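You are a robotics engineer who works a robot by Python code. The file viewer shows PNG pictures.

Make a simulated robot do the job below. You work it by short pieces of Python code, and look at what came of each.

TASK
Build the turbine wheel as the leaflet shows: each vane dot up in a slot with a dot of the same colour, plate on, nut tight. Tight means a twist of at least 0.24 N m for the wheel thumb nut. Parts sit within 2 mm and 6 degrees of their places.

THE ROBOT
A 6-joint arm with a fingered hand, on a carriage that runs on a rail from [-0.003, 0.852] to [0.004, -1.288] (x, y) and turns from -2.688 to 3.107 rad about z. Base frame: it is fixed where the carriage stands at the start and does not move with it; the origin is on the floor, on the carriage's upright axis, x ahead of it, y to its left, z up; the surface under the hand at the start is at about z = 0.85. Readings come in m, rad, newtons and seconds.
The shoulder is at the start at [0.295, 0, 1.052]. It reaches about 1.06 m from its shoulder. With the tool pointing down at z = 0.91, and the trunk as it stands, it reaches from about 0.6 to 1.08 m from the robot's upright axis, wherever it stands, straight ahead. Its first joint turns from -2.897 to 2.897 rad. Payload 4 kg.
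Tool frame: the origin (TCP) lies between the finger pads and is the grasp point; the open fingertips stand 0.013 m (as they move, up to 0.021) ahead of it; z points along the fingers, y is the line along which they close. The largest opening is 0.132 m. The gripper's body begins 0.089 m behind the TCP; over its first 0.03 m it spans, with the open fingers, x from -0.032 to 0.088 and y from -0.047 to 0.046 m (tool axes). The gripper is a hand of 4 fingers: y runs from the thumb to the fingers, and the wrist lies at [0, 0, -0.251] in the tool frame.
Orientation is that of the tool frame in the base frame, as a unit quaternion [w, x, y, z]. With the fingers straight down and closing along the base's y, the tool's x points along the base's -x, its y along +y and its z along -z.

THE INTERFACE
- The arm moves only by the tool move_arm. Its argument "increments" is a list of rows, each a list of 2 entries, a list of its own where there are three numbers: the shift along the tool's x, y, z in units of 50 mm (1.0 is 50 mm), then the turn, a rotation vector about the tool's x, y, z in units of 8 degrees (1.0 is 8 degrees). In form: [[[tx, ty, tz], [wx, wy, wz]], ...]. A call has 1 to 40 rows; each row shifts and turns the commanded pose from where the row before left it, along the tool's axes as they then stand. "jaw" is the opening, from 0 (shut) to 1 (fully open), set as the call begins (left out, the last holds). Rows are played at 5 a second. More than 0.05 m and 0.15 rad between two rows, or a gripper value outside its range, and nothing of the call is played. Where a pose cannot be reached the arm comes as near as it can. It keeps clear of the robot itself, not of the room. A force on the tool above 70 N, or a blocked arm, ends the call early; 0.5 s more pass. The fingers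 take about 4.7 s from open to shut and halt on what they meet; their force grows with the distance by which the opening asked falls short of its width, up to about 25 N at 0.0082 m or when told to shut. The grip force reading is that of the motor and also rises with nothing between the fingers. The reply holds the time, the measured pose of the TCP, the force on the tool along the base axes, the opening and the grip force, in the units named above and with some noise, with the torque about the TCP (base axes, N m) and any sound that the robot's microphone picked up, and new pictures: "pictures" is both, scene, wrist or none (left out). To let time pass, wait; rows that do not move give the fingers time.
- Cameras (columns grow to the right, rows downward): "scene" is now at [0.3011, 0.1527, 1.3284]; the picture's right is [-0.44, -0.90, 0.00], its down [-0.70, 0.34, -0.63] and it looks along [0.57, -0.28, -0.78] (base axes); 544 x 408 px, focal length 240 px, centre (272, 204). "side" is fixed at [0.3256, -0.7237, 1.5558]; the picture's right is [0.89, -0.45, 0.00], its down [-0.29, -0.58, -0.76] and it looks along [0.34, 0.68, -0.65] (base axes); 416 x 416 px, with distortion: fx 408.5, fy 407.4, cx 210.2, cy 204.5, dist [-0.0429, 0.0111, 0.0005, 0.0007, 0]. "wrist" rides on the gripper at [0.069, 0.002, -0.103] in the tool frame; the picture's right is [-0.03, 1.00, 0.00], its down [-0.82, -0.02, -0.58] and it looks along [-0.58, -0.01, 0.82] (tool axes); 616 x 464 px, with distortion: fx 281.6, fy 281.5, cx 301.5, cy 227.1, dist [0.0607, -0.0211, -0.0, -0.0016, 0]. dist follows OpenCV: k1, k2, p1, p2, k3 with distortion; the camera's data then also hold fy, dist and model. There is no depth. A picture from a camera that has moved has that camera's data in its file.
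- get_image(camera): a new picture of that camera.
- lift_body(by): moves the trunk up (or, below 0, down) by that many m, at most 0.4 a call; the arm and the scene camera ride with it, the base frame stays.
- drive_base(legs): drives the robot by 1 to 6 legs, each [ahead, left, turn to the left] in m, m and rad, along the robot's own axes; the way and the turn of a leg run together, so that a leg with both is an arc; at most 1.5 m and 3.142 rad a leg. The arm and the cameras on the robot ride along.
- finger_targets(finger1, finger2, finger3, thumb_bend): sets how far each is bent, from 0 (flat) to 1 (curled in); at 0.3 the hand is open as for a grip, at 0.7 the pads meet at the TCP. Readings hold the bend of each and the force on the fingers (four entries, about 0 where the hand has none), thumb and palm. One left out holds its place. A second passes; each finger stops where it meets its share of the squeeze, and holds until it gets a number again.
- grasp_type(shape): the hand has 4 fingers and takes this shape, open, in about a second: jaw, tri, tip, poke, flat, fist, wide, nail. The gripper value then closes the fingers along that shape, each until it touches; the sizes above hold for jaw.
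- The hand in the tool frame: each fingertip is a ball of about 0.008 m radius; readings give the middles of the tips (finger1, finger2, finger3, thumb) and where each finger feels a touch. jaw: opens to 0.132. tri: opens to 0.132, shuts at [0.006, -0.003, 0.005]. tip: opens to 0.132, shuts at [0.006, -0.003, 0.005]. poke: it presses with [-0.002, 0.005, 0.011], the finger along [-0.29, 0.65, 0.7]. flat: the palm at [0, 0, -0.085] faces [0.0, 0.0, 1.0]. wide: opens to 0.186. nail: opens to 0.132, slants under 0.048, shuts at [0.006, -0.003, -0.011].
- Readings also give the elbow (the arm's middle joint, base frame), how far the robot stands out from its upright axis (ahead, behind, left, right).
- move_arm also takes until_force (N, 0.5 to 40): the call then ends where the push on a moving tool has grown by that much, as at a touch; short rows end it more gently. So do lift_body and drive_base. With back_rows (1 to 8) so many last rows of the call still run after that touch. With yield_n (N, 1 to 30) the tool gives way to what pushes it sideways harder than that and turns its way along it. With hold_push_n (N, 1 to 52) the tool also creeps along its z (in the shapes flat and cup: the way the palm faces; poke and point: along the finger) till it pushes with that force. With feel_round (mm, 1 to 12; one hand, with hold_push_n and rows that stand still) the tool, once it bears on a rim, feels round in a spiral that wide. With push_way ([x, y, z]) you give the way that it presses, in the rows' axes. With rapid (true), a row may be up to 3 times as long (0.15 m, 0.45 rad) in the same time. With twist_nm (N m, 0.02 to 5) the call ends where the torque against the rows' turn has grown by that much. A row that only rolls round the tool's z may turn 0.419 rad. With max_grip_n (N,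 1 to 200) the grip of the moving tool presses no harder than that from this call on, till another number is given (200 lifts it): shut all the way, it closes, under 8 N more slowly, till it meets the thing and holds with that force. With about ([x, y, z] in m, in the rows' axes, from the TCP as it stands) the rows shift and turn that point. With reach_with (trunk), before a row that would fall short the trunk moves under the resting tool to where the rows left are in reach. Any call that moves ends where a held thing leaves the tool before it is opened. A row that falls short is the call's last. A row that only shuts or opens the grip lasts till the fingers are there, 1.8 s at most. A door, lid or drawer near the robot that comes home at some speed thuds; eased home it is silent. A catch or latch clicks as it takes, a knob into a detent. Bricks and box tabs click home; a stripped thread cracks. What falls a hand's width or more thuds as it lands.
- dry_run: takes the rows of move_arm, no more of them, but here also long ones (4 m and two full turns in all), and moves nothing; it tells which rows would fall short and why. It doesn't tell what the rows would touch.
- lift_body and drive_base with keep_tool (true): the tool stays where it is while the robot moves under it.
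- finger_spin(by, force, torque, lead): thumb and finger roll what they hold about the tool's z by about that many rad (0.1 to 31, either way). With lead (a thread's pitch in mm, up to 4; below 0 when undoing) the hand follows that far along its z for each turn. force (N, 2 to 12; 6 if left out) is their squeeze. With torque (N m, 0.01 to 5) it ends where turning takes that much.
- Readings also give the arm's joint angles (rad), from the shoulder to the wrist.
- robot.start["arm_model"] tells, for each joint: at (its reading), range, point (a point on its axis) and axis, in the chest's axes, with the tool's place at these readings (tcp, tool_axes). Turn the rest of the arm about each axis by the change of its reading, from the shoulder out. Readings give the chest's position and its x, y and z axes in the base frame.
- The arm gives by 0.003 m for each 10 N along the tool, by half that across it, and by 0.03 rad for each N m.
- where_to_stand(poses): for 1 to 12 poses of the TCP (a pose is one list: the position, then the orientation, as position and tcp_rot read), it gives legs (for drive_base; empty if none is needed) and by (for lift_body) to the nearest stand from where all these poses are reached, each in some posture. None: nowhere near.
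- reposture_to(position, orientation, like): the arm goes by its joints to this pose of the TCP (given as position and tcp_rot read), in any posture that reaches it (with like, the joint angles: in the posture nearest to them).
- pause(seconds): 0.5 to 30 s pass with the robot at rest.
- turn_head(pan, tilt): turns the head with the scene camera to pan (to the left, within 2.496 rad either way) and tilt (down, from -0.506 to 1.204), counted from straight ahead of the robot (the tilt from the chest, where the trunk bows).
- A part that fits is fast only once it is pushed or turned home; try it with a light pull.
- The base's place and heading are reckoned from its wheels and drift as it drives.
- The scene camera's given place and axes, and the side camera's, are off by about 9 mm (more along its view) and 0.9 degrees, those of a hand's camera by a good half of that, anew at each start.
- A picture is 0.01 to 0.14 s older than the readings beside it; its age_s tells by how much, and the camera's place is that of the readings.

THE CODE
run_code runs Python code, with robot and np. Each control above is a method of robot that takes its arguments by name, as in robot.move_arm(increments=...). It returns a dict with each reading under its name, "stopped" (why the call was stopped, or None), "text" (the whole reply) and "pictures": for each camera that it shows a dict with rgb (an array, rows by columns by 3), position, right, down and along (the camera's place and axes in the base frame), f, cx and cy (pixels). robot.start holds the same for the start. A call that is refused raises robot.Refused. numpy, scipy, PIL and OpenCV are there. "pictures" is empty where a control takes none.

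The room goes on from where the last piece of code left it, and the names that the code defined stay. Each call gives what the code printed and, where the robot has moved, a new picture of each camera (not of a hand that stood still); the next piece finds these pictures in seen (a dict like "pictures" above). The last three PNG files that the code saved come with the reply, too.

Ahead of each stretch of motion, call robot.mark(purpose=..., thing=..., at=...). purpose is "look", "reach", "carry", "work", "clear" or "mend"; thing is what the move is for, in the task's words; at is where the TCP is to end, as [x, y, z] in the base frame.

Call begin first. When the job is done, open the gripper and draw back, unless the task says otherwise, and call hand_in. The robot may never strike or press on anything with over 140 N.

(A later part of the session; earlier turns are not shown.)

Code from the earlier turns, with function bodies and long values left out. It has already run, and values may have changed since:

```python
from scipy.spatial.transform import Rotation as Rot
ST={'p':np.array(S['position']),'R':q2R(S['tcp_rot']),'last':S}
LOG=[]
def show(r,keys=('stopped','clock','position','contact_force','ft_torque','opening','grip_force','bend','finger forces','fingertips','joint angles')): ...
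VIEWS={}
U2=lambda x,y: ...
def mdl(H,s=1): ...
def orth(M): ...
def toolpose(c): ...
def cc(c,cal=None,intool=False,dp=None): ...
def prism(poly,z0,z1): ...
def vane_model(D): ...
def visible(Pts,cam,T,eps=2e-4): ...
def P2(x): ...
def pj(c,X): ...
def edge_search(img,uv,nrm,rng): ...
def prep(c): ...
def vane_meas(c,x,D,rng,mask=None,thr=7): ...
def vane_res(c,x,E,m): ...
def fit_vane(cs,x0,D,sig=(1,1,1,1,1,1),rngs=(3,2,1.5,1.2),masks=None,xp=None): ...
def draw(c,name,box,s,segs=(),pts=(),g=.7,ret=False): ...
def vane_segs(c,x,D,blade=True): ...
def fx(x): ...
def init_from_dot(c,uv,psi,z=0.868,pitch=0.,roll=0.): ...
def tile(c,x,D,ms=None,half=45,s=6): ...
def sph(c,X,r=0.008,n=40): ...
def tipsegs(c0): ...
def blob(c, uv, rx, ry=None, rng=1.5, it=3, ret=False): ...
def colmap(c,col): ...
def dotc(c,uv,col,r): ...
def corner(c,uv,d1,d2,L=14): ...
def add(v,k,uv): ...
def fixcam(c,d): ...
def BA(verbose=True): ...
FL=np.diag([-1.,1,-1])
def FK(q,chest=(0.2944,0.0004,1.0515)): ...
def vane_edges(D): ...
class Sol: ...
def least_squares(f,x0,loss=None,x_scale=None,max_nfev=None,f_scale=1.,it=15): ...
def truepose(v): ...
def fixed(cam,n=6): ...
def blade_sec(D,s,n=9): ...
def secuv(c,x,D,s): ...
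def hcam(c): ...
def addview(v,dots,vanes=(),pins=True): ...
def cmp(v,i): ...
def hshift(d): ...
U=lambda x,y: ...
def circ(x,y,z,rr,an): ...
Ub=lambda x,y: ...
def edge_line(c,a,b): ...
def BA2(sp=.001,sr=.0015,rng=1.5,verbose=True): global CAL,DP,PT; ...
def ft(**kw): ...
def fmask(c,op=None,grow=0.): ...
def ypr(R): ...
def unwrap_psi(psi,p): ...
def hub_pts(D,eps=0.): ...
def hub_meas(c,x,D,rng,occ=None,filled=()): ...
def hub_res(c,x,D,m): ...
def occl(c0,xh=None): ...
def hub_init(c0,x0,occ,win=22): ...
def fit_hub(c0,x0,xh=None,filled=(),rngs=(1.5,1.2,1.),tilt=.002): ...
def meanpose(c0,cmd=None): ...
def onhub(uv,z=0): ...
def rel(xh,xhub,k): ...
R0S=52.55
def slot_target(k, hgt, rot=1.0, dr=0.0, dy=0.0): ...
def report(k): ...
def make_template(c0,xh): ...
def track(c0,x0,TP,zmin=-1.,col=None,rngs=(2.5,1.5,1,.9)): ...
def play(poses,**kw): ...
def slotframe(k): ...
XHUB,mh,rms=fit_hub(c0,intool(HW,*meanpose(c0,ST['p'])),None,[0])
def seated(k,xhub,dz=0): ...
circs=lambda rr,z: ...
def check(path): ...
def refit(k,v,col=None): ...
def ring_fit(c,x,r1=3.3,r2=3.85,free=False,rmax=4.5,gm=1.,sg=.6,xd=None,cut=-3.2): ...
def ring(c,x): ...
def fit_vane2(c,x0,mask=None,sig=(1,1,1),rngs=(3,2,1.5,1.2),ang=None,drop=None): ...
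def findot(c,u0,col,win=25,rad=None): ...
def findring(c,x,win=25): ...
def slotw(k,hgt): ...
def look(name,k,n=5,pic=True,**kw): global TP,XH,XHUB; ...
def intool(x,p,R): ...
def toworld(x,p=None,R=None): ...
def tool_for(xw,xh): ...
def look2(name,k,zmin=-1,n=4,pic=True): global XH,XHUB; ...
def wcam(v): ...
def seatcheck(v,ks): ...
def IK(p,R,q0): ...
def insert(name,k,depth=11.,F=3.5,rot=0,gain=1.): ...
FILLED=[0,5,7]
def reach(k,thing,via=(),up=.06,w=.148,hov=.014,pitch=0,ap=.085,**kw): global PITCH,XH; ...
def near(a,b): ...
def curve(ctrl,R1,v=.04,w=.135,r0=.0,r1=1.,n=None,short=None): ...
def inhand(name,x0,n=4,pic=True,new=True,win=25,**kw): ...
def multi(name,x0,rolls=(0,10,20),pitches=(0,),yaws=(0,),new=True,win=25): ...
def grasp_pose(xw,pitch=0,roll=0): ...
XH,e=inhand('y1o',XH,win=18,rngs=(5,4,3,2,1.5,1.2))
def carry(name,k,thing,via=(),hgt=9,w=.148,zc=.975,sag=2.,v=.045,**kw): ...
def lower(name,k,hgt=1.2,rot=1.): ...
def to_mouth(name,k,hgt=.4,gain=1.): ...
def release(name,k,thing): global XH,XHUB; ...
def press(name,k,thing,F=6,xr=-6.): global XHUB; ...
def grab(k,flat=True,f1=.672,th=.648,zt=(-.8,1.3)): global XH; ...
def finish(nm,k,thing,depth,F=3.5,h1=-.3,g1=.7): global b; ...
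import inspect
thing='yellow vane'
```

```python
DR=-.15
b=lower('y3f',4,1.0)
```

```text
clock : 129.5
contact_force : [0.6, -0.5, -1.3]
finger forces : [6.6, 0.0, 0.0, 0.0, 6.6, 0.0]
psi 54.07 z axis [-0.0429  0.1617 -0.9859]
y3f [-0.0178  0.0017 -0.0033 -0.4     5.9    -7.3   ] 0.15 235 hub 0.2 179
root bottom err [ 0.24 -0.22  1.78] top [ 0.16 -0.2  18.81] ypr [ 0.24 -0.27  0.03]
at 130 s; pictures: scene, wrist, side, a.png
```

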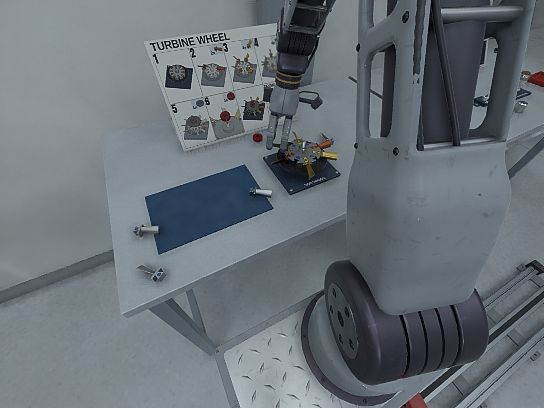

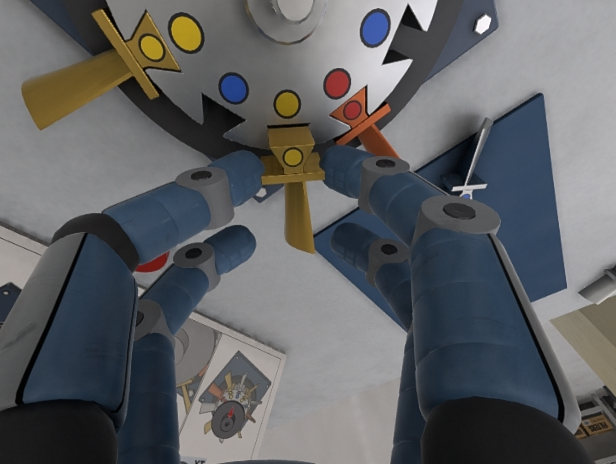

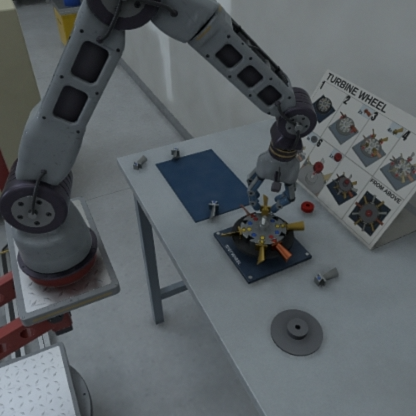

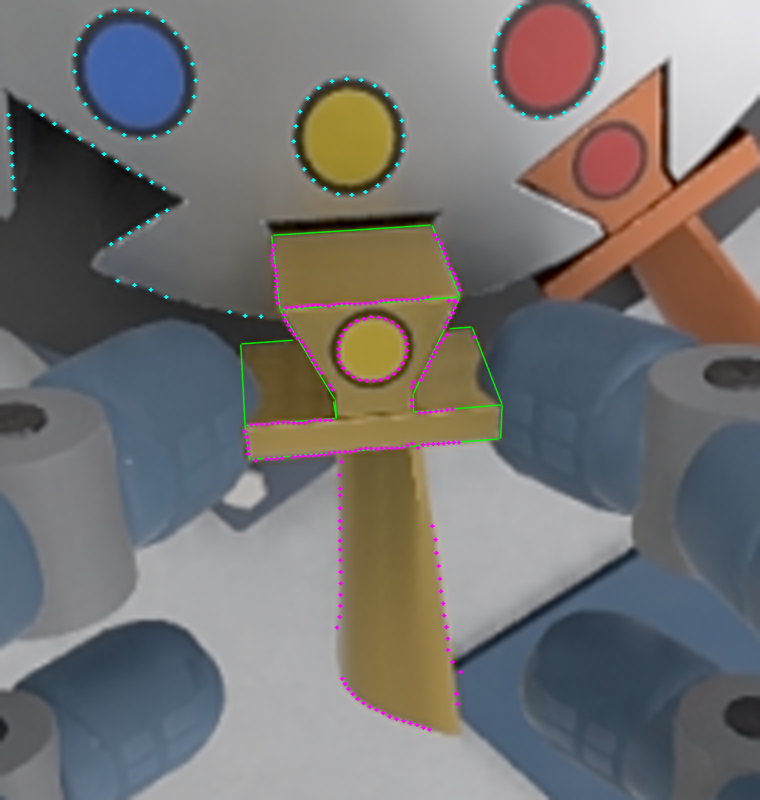

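```python
ok=finish('y3',4,thing,depth=7.); print(ok)
```

```text
y3g [-0.0177  0.0017 -0.0033 -0.4     6.1    -7.3   ] 0.18 233 hub 0.19 174
root bottom err [-0.64 -0.53 -0.2 ] top [-0.67 -0.51 16.81] ypr [ 0.23 -0.09  0.02]
y3g2 [-0.0176  0.0017 -0.0034 -0.6     6.9    -7.2   ] 0.24 240 hub 0.2 174
root bottom err [ 0.1  -0.42 -1.39] top [ 0.33 -0.43 15.52] ypr [0.16 0.76 0.11]
False
at 131 s; pictures: scene, wrist, side, a.png
```

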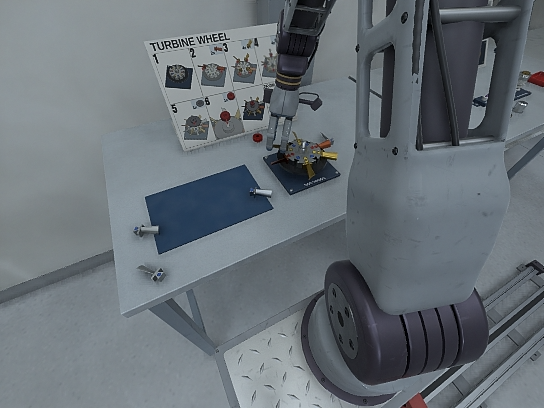

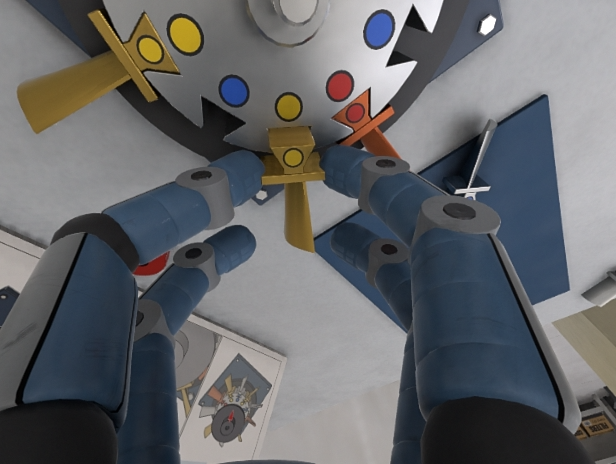

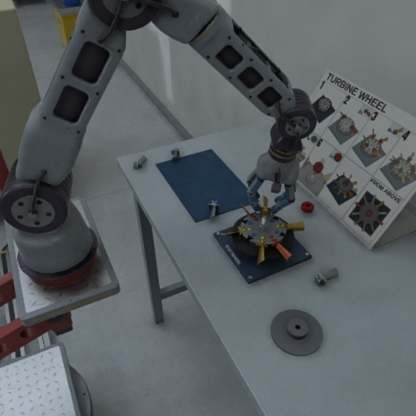

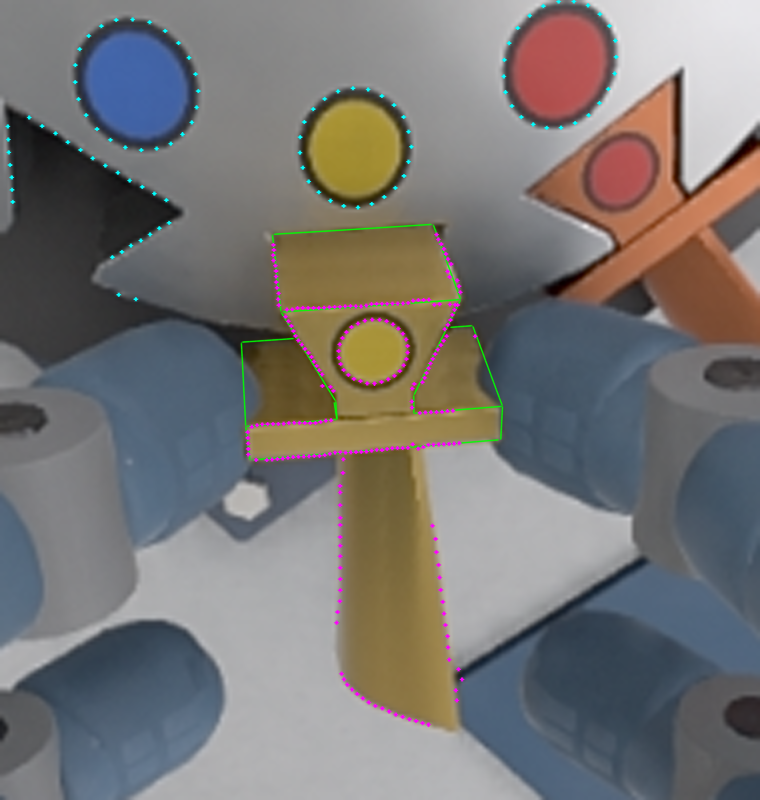

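```python
b=insert('y3h',4,depth=7.,F=3.5,gain=.85)
```

```text
>> stopped in row 4: the force on the tool changed by as much as was asked; the commanded pose now lies on the row's line, as far along as the tool got
clock : 132.2
contact_force : [-1.7, 1.2, 1.9]
finger forces : [5.2, 0.0, 0.0, 0.1, 2.8, 0.0]
touch : [[0.0197, 0.0123, 0.0075], None, None, [0.0182, -0.0136, 0.0083]]
psi 53.96 z axis [-0.0437  0.1636 -0.9856]
y3h [-0.0171 -0.0016 -0.0033 -1.2    14.6     0.2   ] 0.26 203 hub 0.21 169
root bottom err [-1.06 -0.02 -3.66] top [ 1.37 -2.25 11.96] ypr [0.49 8.5  7.81]
at 132 s; pictures: scene, wrist, side, a.png
```

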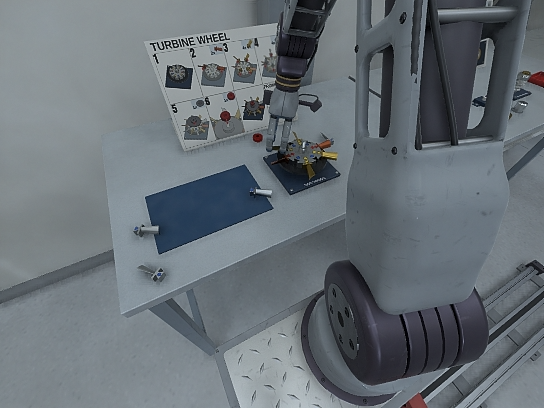

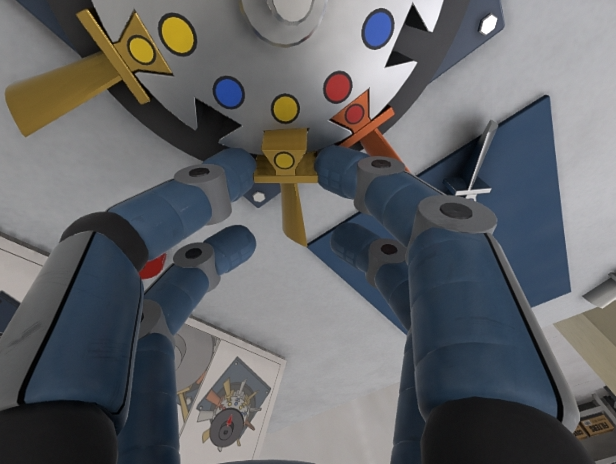

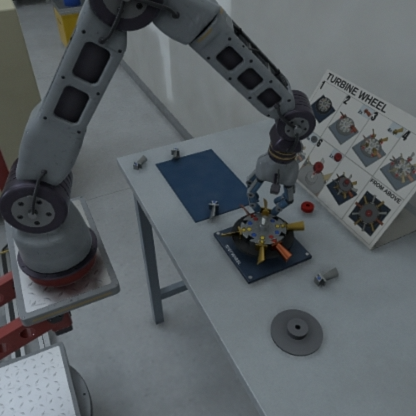

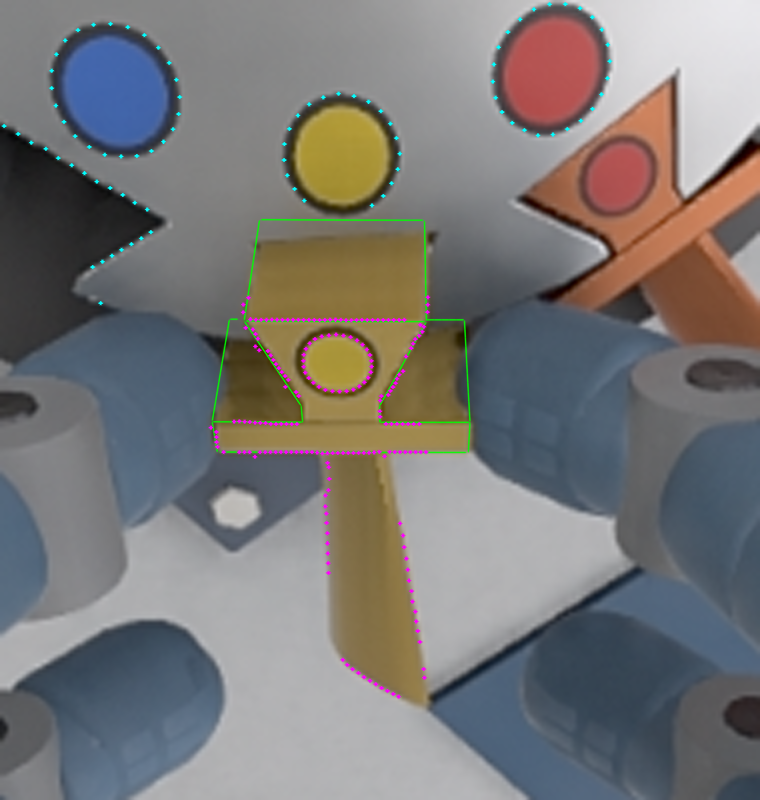

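```python
def tips_in_slot(k,r=None):
    r=r or ST['last']; p,R=P2(XHUB); Rk=R@Rot.from_euler('z',36*k,degrees=True).as_matrix()
    for nm,t in zip(('f1','f2','f3','th'),r['fingertips']): print(nm,t,(1000*Rk.T@(FL@np.array(t)-p)).round(1))
tips_in_slot(4); print(R0S)
print(ST['last']['text'])
for l in LOG[-4:]: print(l[0],l[2]['position'],l[2]['fingertips'],l[2].get('finger bend'))
c=fixed('side'); u=pj(c,np.array([.76,-.125,.915]))[0]; draw(c,'b.png',(u[0]-40,u[1]-40,u[0]+40,u[1]+40),10)
c=fixed('scene'); u=pj(c,np.array([.76,-.125,.915]))[0]; draw(c,'c.png',(u[0]-35,u[1]-35,u[0]+35,u[1]+35),11)
h=hcam(VIEWS['y3h']); draw(h,'a.png',(220,90,380,250),6)
```

```text
f1 [0.0188, 0.018, 0.007] [52.4 17.7 10.7]
f2 [-0.0185, 0.026, 0.005] [89.2 25.3 17.7]
f3 [-0.0177, -0.0263, 0.0063] [ 89.1 -26.4   9.6]
th [0.018, -0.0204, 0.0084] [ 53.7 -20.2   4.5]
52.55
clock: 132.2
position: [0.7723, -0.1083, 0.9266]
tcp_rot: [0.018, -0.455, 0.886, 0.083]
contact_force: [-1.7, 1.2, 1.9]
ft_torque: [-0.02, 0.01, -0.02]
opening: 0.0235
grip_force: 3.8
shape: fingers
bend: [0.63, 0.59, 0.59, 0.66]
finger forces: [5.2, 0.0, 0.0, 0.1, 2.8, 0.0]
fingertips: [[0.0188, 0.018, 0.007], [-0.0185, 0.026, 0.005], [-0.0177, -0.0263, 0.0063], [0.018, -0.0204, 0.0084]]
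touch: [[0.0197, 0.0123, 0.0075], -, -, [0.0182, -0.0136, 0.0083]]
joint angles: [0.295, 0.449, 0.0, 1.92, 0.187, 0.871, -2.943]
elbow: [0.5072, -0.0627, 1.4171]
joints allow a turn about the tool's z of: [5.934, 0.0]
trunk travel left (down, up): [-0.368, 0.261]
robot x, y, heading: [0.0011, -0.0011, 0.001]
stands out: [0.846, 0.3, 1.082, 1.519]
chest position: [0.2943, 0.0005, 1.0515]
chest axes: [[1.0, 0.0001, 0.0001], [-0.0001, 1.0, -0.0001], [-0.0001, 0.0001, 1.0]]
head pan, tilt: [-0.457, 0.887]
stopped in row 4: the force on the tool changed by as much as was asked; the commanded pose now lies on the row's line, as far along as the tool got
[ 0.7741 -0.1092  0.9333] [0.7738, -0.1101, 0.9327] [[0.0182, 0.019, 0.0077], [-0.0185, 0.026, 0.005], [-0.0177, -0.0263, 0.0063], [0.0185, -0.0177, 0.0037]] None
[ 0.7738 -0.1094  0.9312] [0.7742, -0.111, 0.9323] [[0.0182, 0.019, 0.0077], [-0.0185, 0.026, 0.005], [-0.0177, -0.0263, 0.0063], [0.0185, -0.0177, 0.0037]] None
[ 0.7737 -0.1088  0.9306] [0.7742, -0.1097, 0.9302] [[0.0182, 0.019, 0.0077], [-0.0185, 0.026, 0.005], [-0.0177, -0.0263, 0.0063], [0.0185, -0.0177, 0.0037]] None
[ 0.7733 -0.1087  0.9265] [0.7723, -0.1083, 0.9266] [[0.0188, 0.018, 0.007], [-0.0185, 0.026, 0.005], [-0.0177, -0.0263, 0.0063], [0.018, -0.0204, 0.0084]] None
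at 132 s; pictures: b.png, c.png, a.png
```

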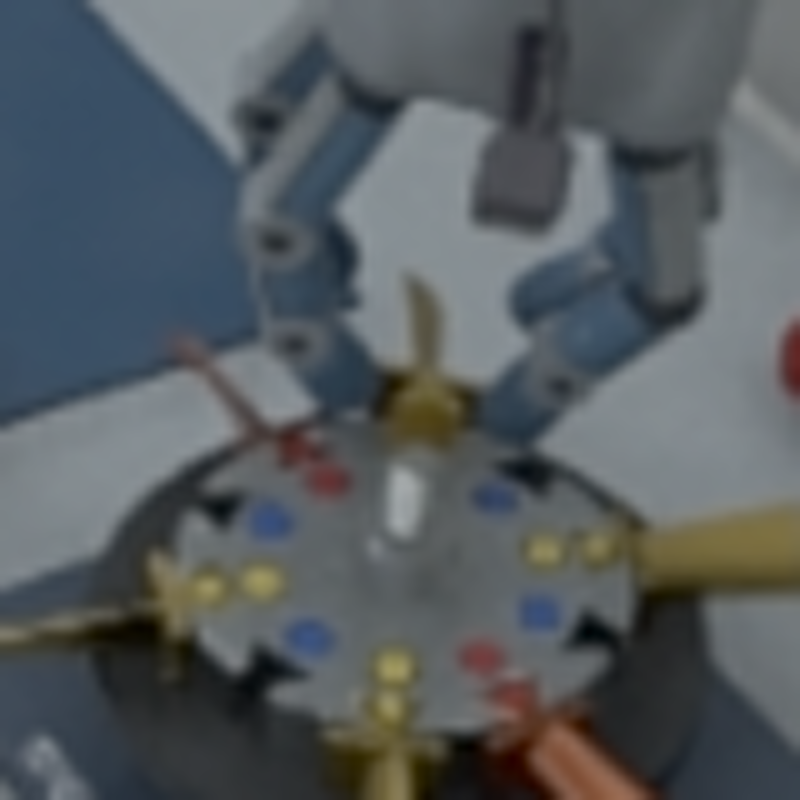

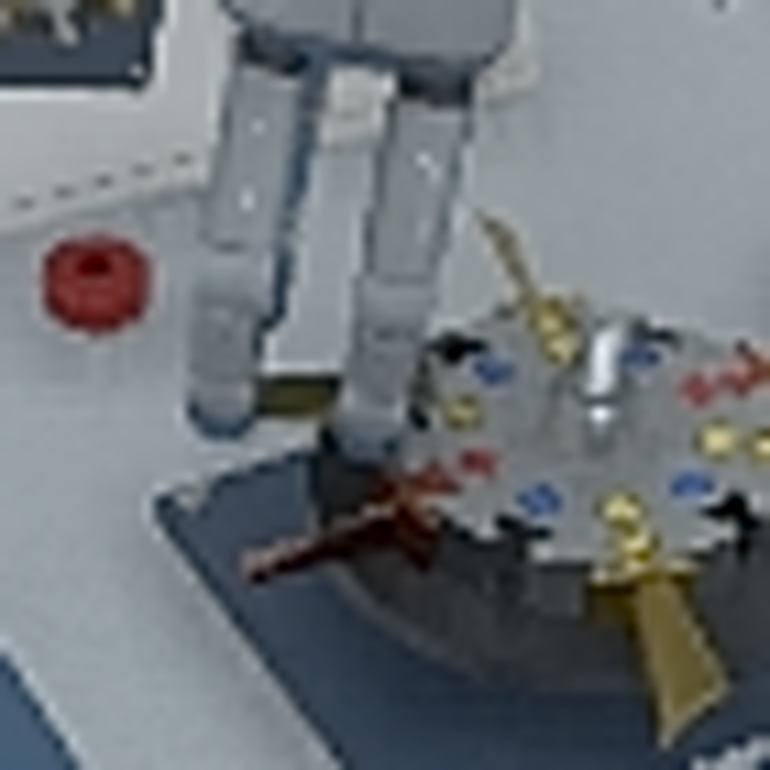

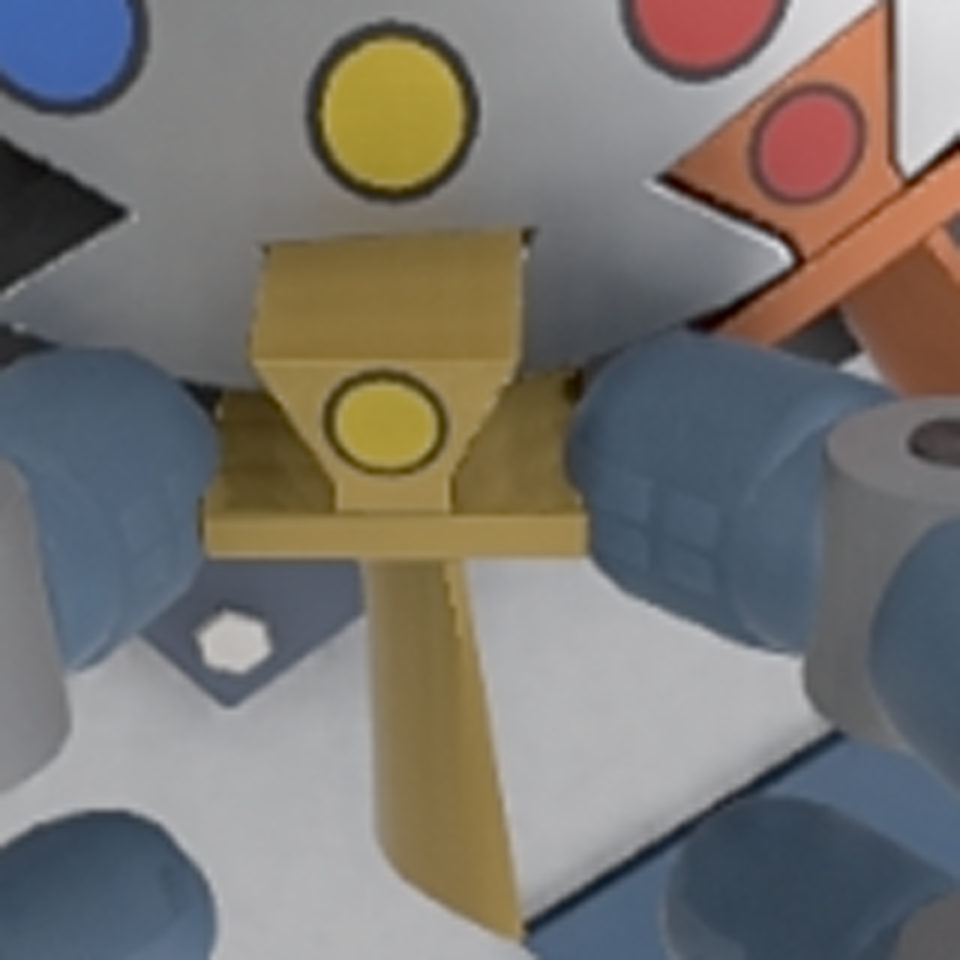

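```python
ps,Rs=slotframe(4); p=ST['p'].copy()
r=play([(p+Rs@np.array([-.0012,.0018,0]),ST['R']),(p+Rs@np.array([-.0014,.0022,-.001]),ST['R'])]); show(r,('clock','contact_force','finger forces','touch'))
XH[4]-=np.radians(4); XH[5]-=np.radians(3)
b=look2('y3i',4,-.004); tips_in_slot(4)
```

```text
clock : 133.1
contact_force : [4.0, -0.9, 2.0]
finger forces : [8.2, 0.0, 0.0, 0.0, 9.9, 0.0]
touch : [[0.0181, 0.013, 0.0081], None, None, [0.0191, -0.0145, 0.0065]]
psi 54.07 z axis [-0.0402  0.1609 -0.9862]
y3i [-0.0177 -0.0011 -0.0022 -0.5     4.7    -4.8   ] 0.26 213 hub 0.2 167
root bottom err [-0.7  -0.03 -4.68] top [-1.13 -0.75 12.48] ypr [-0.   -1.46  2.43]
f1 [0.0188, 0.018, 0.007] [50.6 18.8 10. ]
f2 [-0.0185, 0.026, 0.005] [87.4 26.4 17. ]
f3 [-0.0177, -0.0263, 0.0063] [ 87.3 -25.3   9.1]
th [0.018, -0.0185, 0.0052] [ 51.6 -17.7   7.3]
at 133 s; pictures: scene, wrist, side, a.png
```

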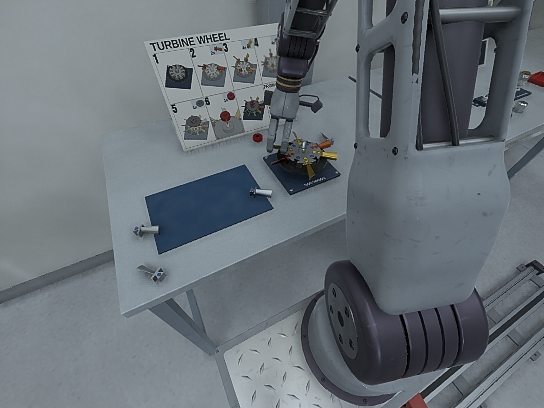

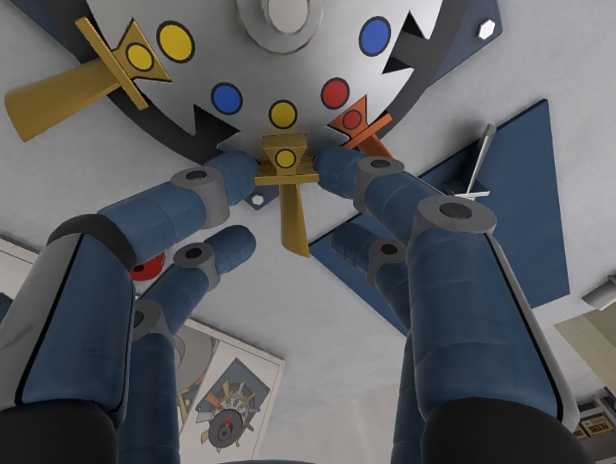

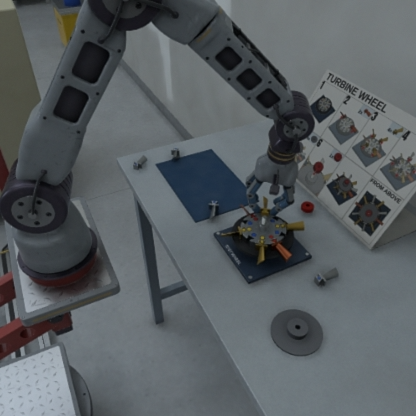

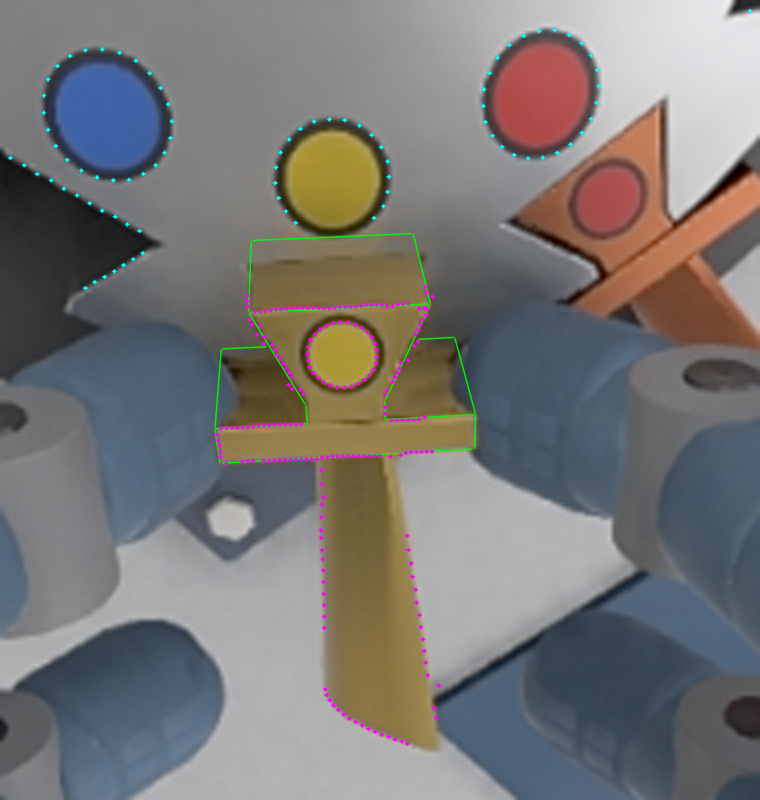

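```python
b=release('y3r',4,thing); tips_in_slot(4)
```

```text
[1.1, 0.0, 0.1, 0.0, 0.2, 0.0] [-0.8, 0.2, 0.7]
y3r in hand [-0.014  -0.002  -0.0072 -1.3    13.5    -5.1   ] n 140 rms 0.35 ring 5.6 sc 7.5 grip pt [ 3.79 -2.13 -3.43]
root bottom err [-1.7   0.08 -6.19] top [ 1.19 -0.51  9.29] ypr [ 0.07 10.18  2.03]
f1 [0.0178, 0.0254, 0.0075] [51.1 27.   9.9]
f2 [-0.0185, 0.026, 0.005] [86.9 27.2 16.4]
f3 [-0.0177, -0.0263, 0.0063] [ 86.9 -24.6   8.4]
th [0.0179, -0.0271, 0.005] [ 51.4 -25.4   5.7]
at 134 s; pictures: scene, wrist, side, b.png
```

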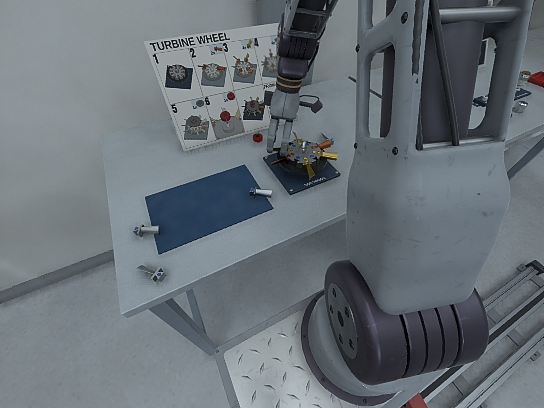

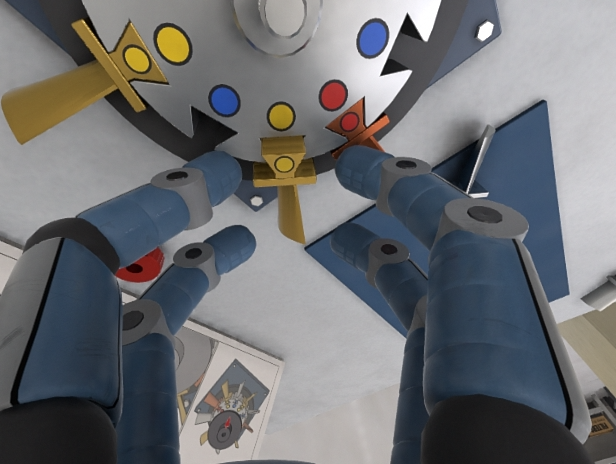

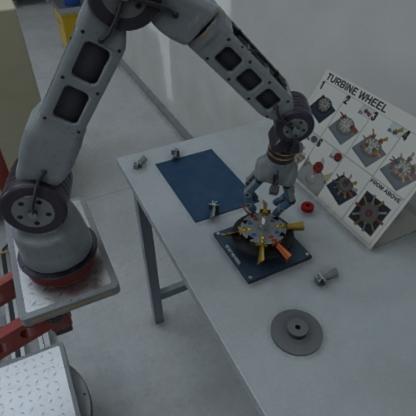

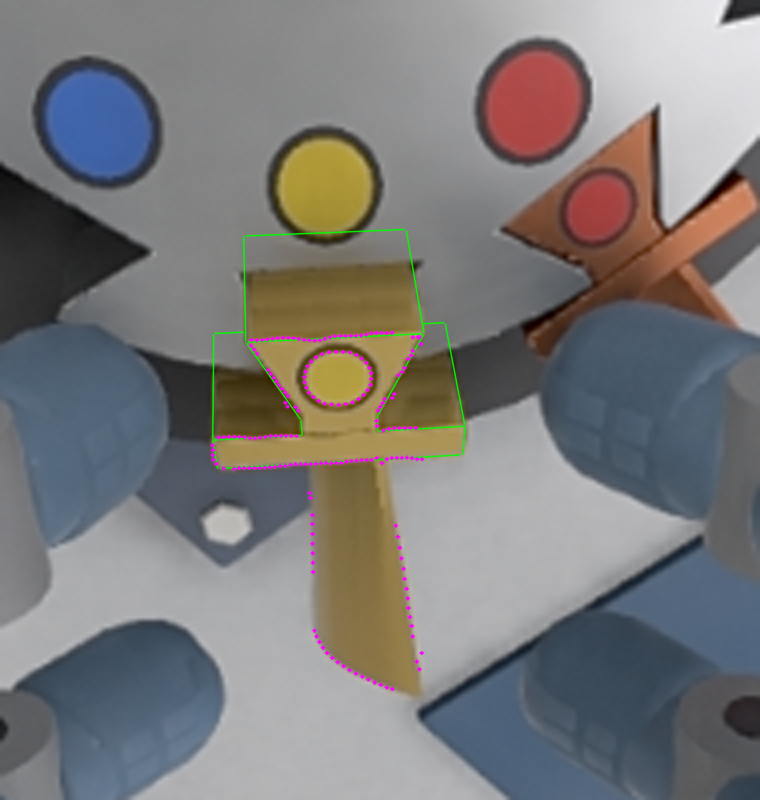

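```python
src=inspect.getsource(press).replace("xr=-6.):","xr=-6.,yaw=0):").replace("[0,-7,6]","[yaw,-7,6]"); exec(src); PRESS_SRC=src
r=press('y3p',4,thing,yaw=-6); seatcheck('y3p',[2,4,5]); print(FILLED)
```

```text
[-0.2, 0.4, -0.5] [0.0, 0.0, 0.1, 0.0, 0.1, 0.1]
>> stopped in row 5: the force on the tool changed by as much as was asked; the commanded pose now lies on the row's line, as far along as the tool got
clock : 137.9
contact_force : [0.7, 2.6, 4.1]
finger forces : [0.0, 0.0, 0.0, 0.1, 4.4, 0.0]
touch : [None, None, None, [0.022, -0.0311, 0.0151]]
psi 48.36 z axis [ 0.0016  0.1561 -0.9877]
thumb centre in hub frame r 45.7 z 10.6
seated 2 [-0.49 -0.24  0.14] [-0.2  2.  -0.4] 213
seated 4 [ 365.29 -204.85 -753.82] [ 0.  0. -0.] 0
seated 5 [ 0.01 -0.35 -1.03] [-0.2 -1.2 -0.7] 128
[0, 5, 7, 9, 2, 4]
at 138 s; pictures: scene, wrist, side, a.png
```

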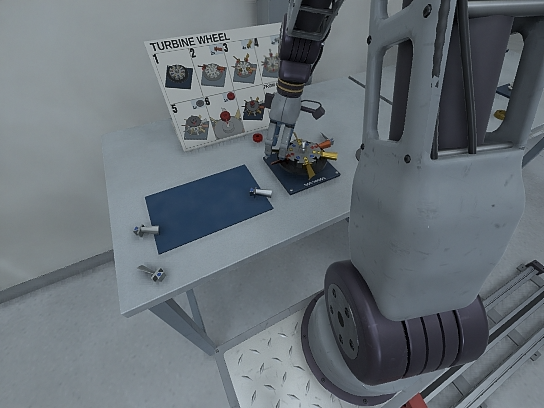

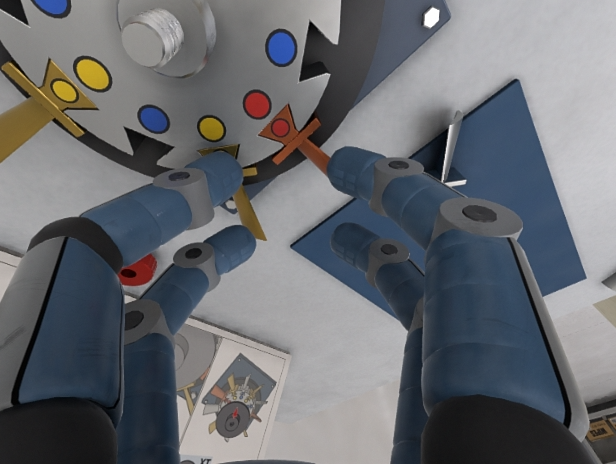

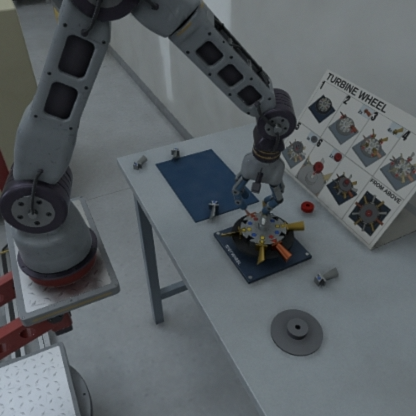

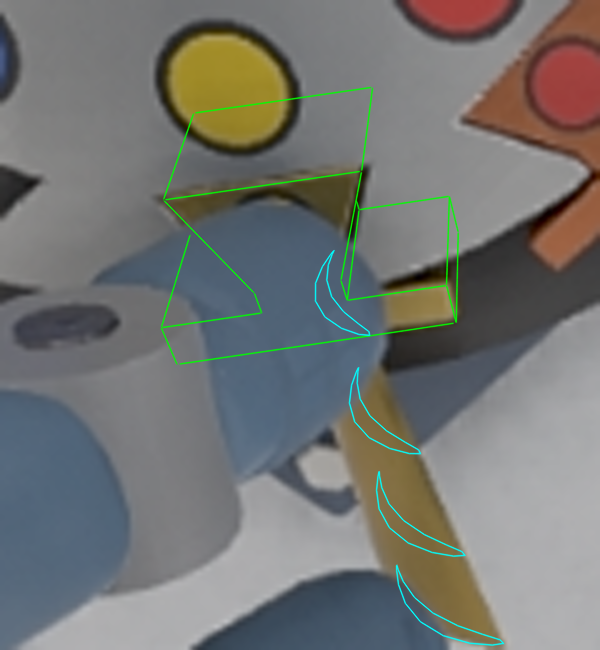

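```python
GP=np.array([.0001,0,-.0005]); thing='blue vane'
e=reach('b1',thing,via=[[.69,.08,.985]],up=.05)
```

```text
15 [0.5868 0.289  0.8699]
clock : 141.3
contact_force : [0.6, 1.3, 0.4]
joint angles : [-0.78, 0.349, 0.0, 2.253, 0.002, 0.539, -1.473]
psi 39.15 z axis [ 0.0019  0.0007 -1.    ]
b1a in hand [-0.0167 -0.0003 -0.0195 -0.5     0.3    -0.5   ] n 192 rms 0.31 ring 3.4 sc 5.6 grip pt [  1.36  -0.27 -15.02]
read-cmd [-0.2  0.6 -0.4] world [ 0.5724  0.2776  0.864  38.5     0.2    -0.5   ] [ 0.5713  0.2765  0.8654 38.9    -0.      0.    ]
at 141 s; pictures: scene, wrist, side, a.png
```

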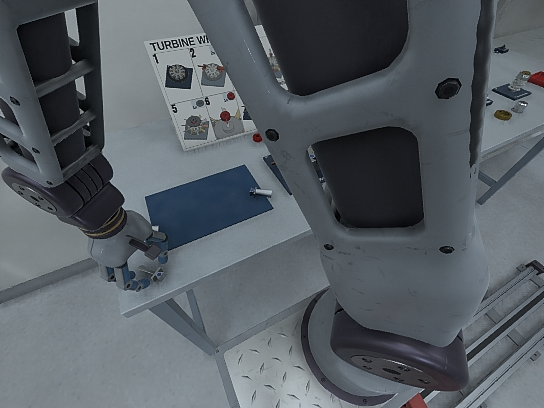

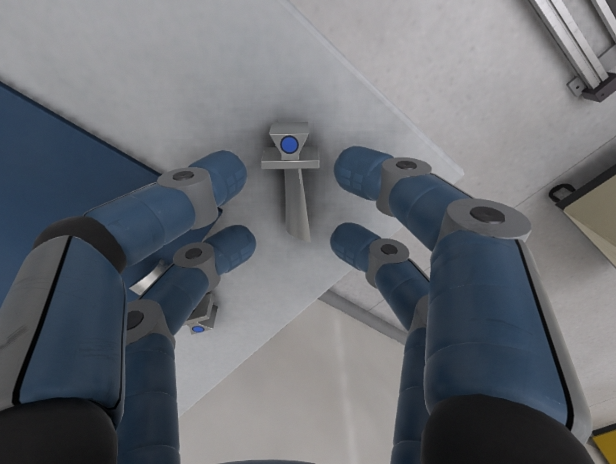

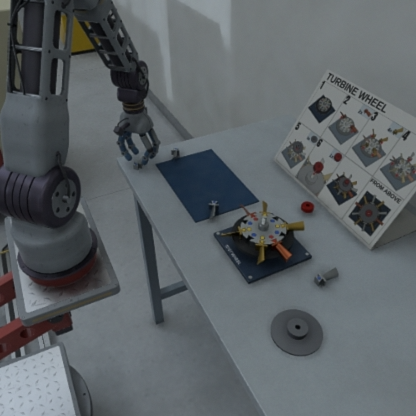

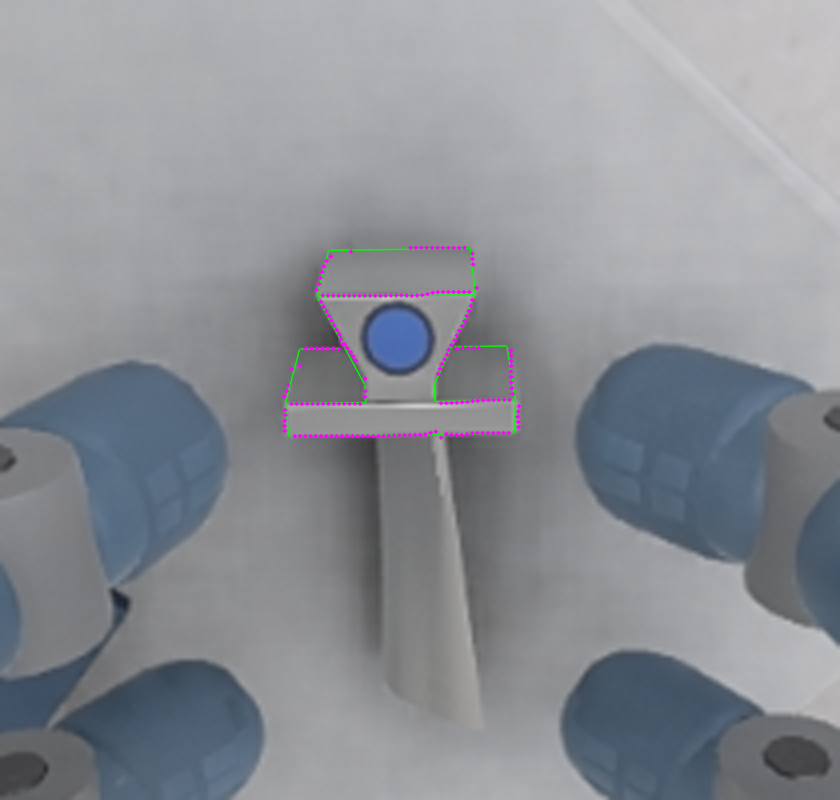

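```python
e=grab('b1',flat=True,zt=(-.2,1.4))
```

```text
b1b in hand [-0.0185 -0.0004 -0.0044  0.      0.      0.1   ] n 221 rms 0.38 ring 3.7 sc 6.0 grip pt [-0.38 -0.42  0.08]
clock : 143.5
contact_force : [0.7, 0.6, 0.8]
finger forces : [7.5, 0.0, 0.1, 0.0, 8.1, 0.1]
fingertips : [[0.0177, 0.0193, 0.0068], [-0.0185, 0.026, 0.005], [-0.0177, -0.0263, 0.0063], [0.0172, -0.0181, 0.0051]]
touch : [[0.0175, 0.013, 0.0069], None, None, [0.0186, -0.0121, 0.0043]]
psi 38.64 z axis [-0.0007  0.0019 -1.    ]
b1c in hand [-0.0178 -0.0004 -0.0046  2.6     0.4    -0.9   ] n 167 rms 0.32 ring 3.3 sc 5.7 grip pt [ 0.3  -0.4  -0.12]
at 144 s; pictures: scene, wrist, side, a.png
```

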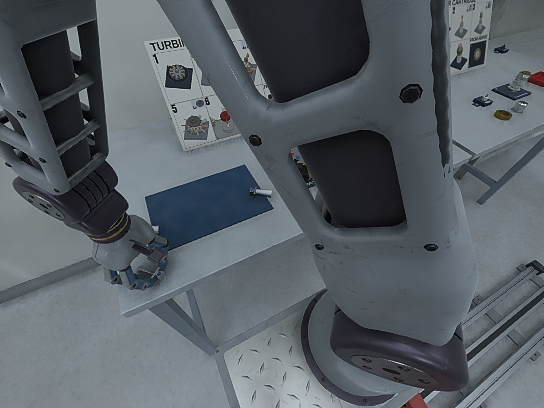

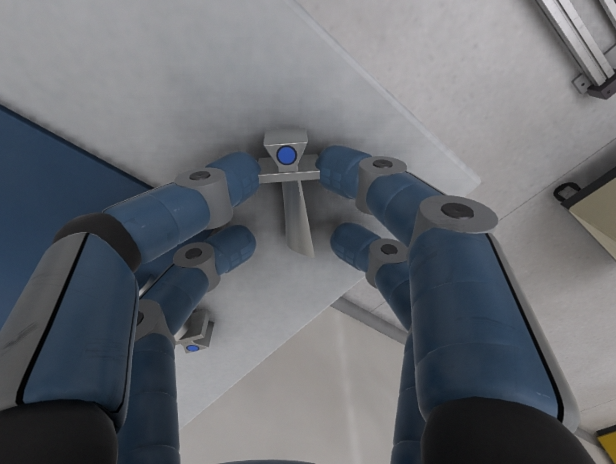

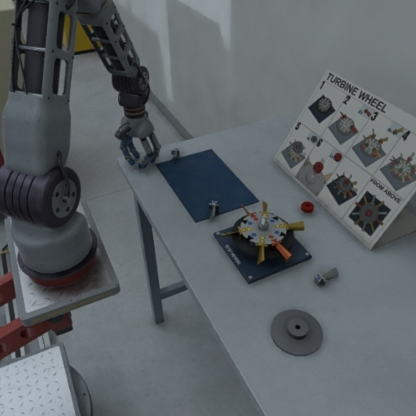

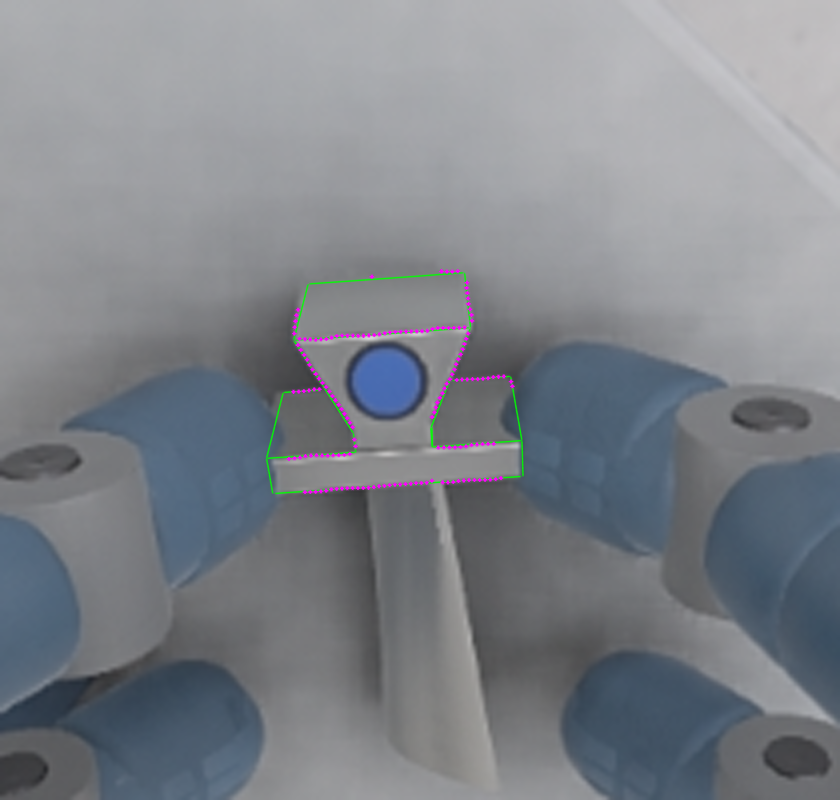

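```python
b=carry('b1',3,thing,via=[[.71,.08,.975]],hgt=10,sag=4.5,v=.04)
```

```text
19 [ 0.7987 -0.1447  0.9436]
clock : 147.7
contact_force : [-0.2, 0.4, 0.0]
finger forces : [7.8, 0.0, 0.1, 0.0, 7.7, 0.1]
joint angles : [0.312, 0.421, 0.0, 1.908, 0.093, 0.759, -2.218]
psi 15.25 z axis [ 0.0727  0.0441 -0.9964]
b1e in hand [-0.0182  0.0032 -0.0048 -0.2     5.5    -6.8   ] n 193 rms 0.42 ring 3.1 sc 5.9 grip pt [-0.13  3.12 -0.29]
hub rms 0.12 157 [  0.7302  -0.1657   0.9096 -89.9      0.      -0.    ] read-cmd [-0.1 -0.8 -0.7]
root bottom err [-0.85  0.94 10.06] top [-0.54  2.21 26.88] ypr [-2.83  0.8  -5.49]
at 148 s; pictures: scene, wrist, side, a.png
```

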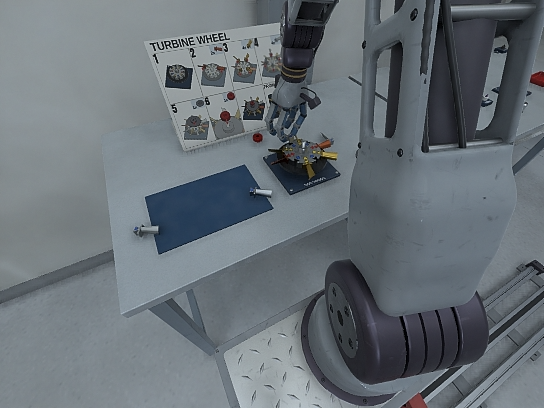

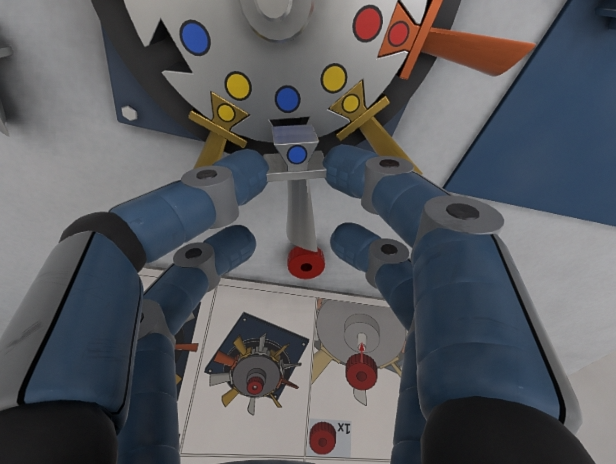

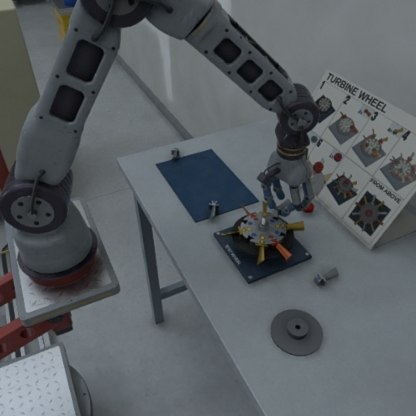

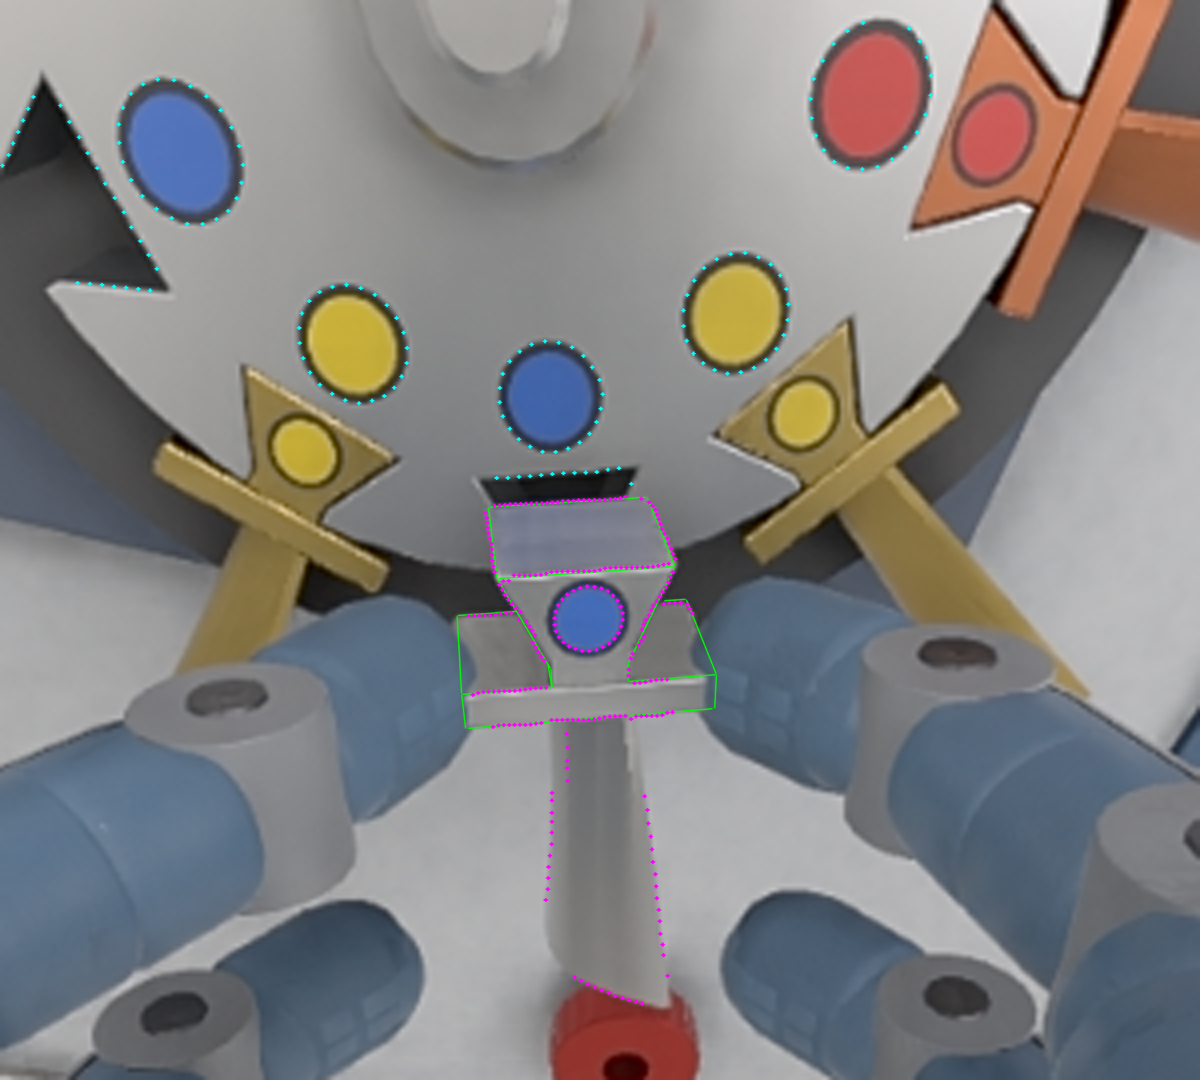

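```python
DR=-.25
b=lower('b1f',3,0.8); tips_in_slot(3)
```

```text
clock : 148.8
contact_force : [-0.1, 0.3, -1.0]
finger forces : [7.6, 0.0, 0.1, 0.1, 7.7, 0.0]
psi 17.91 z axis [ 0.0605  0.139  -0.9884]
b1f [-0.0181  0.0032 -0.0049 -0.2     5.2    -6.8   ] 0.13 214 hub 0.15 149
root bottom err [ 0.72 -0.2   1.22] top [ 0.52 -0.11 18.3 ] ypr [ 0.12 -0.66 -0.25]
f1 [0.0185, 0.0205, 0.0081] [52.9 17.5 17. ]
f2 [-0.0185, 0.026, 0.005] [89.4 22.4 24.5]
f3 [-0.0177, -0.0263, 0.0063] [ 89.1 -29.4  17.2]
th [0.0197, -0.0155, 0.005] [ 51.7 -18.6  15.9]
at 149 s; pictures: scene, wrist, side, a.png
```

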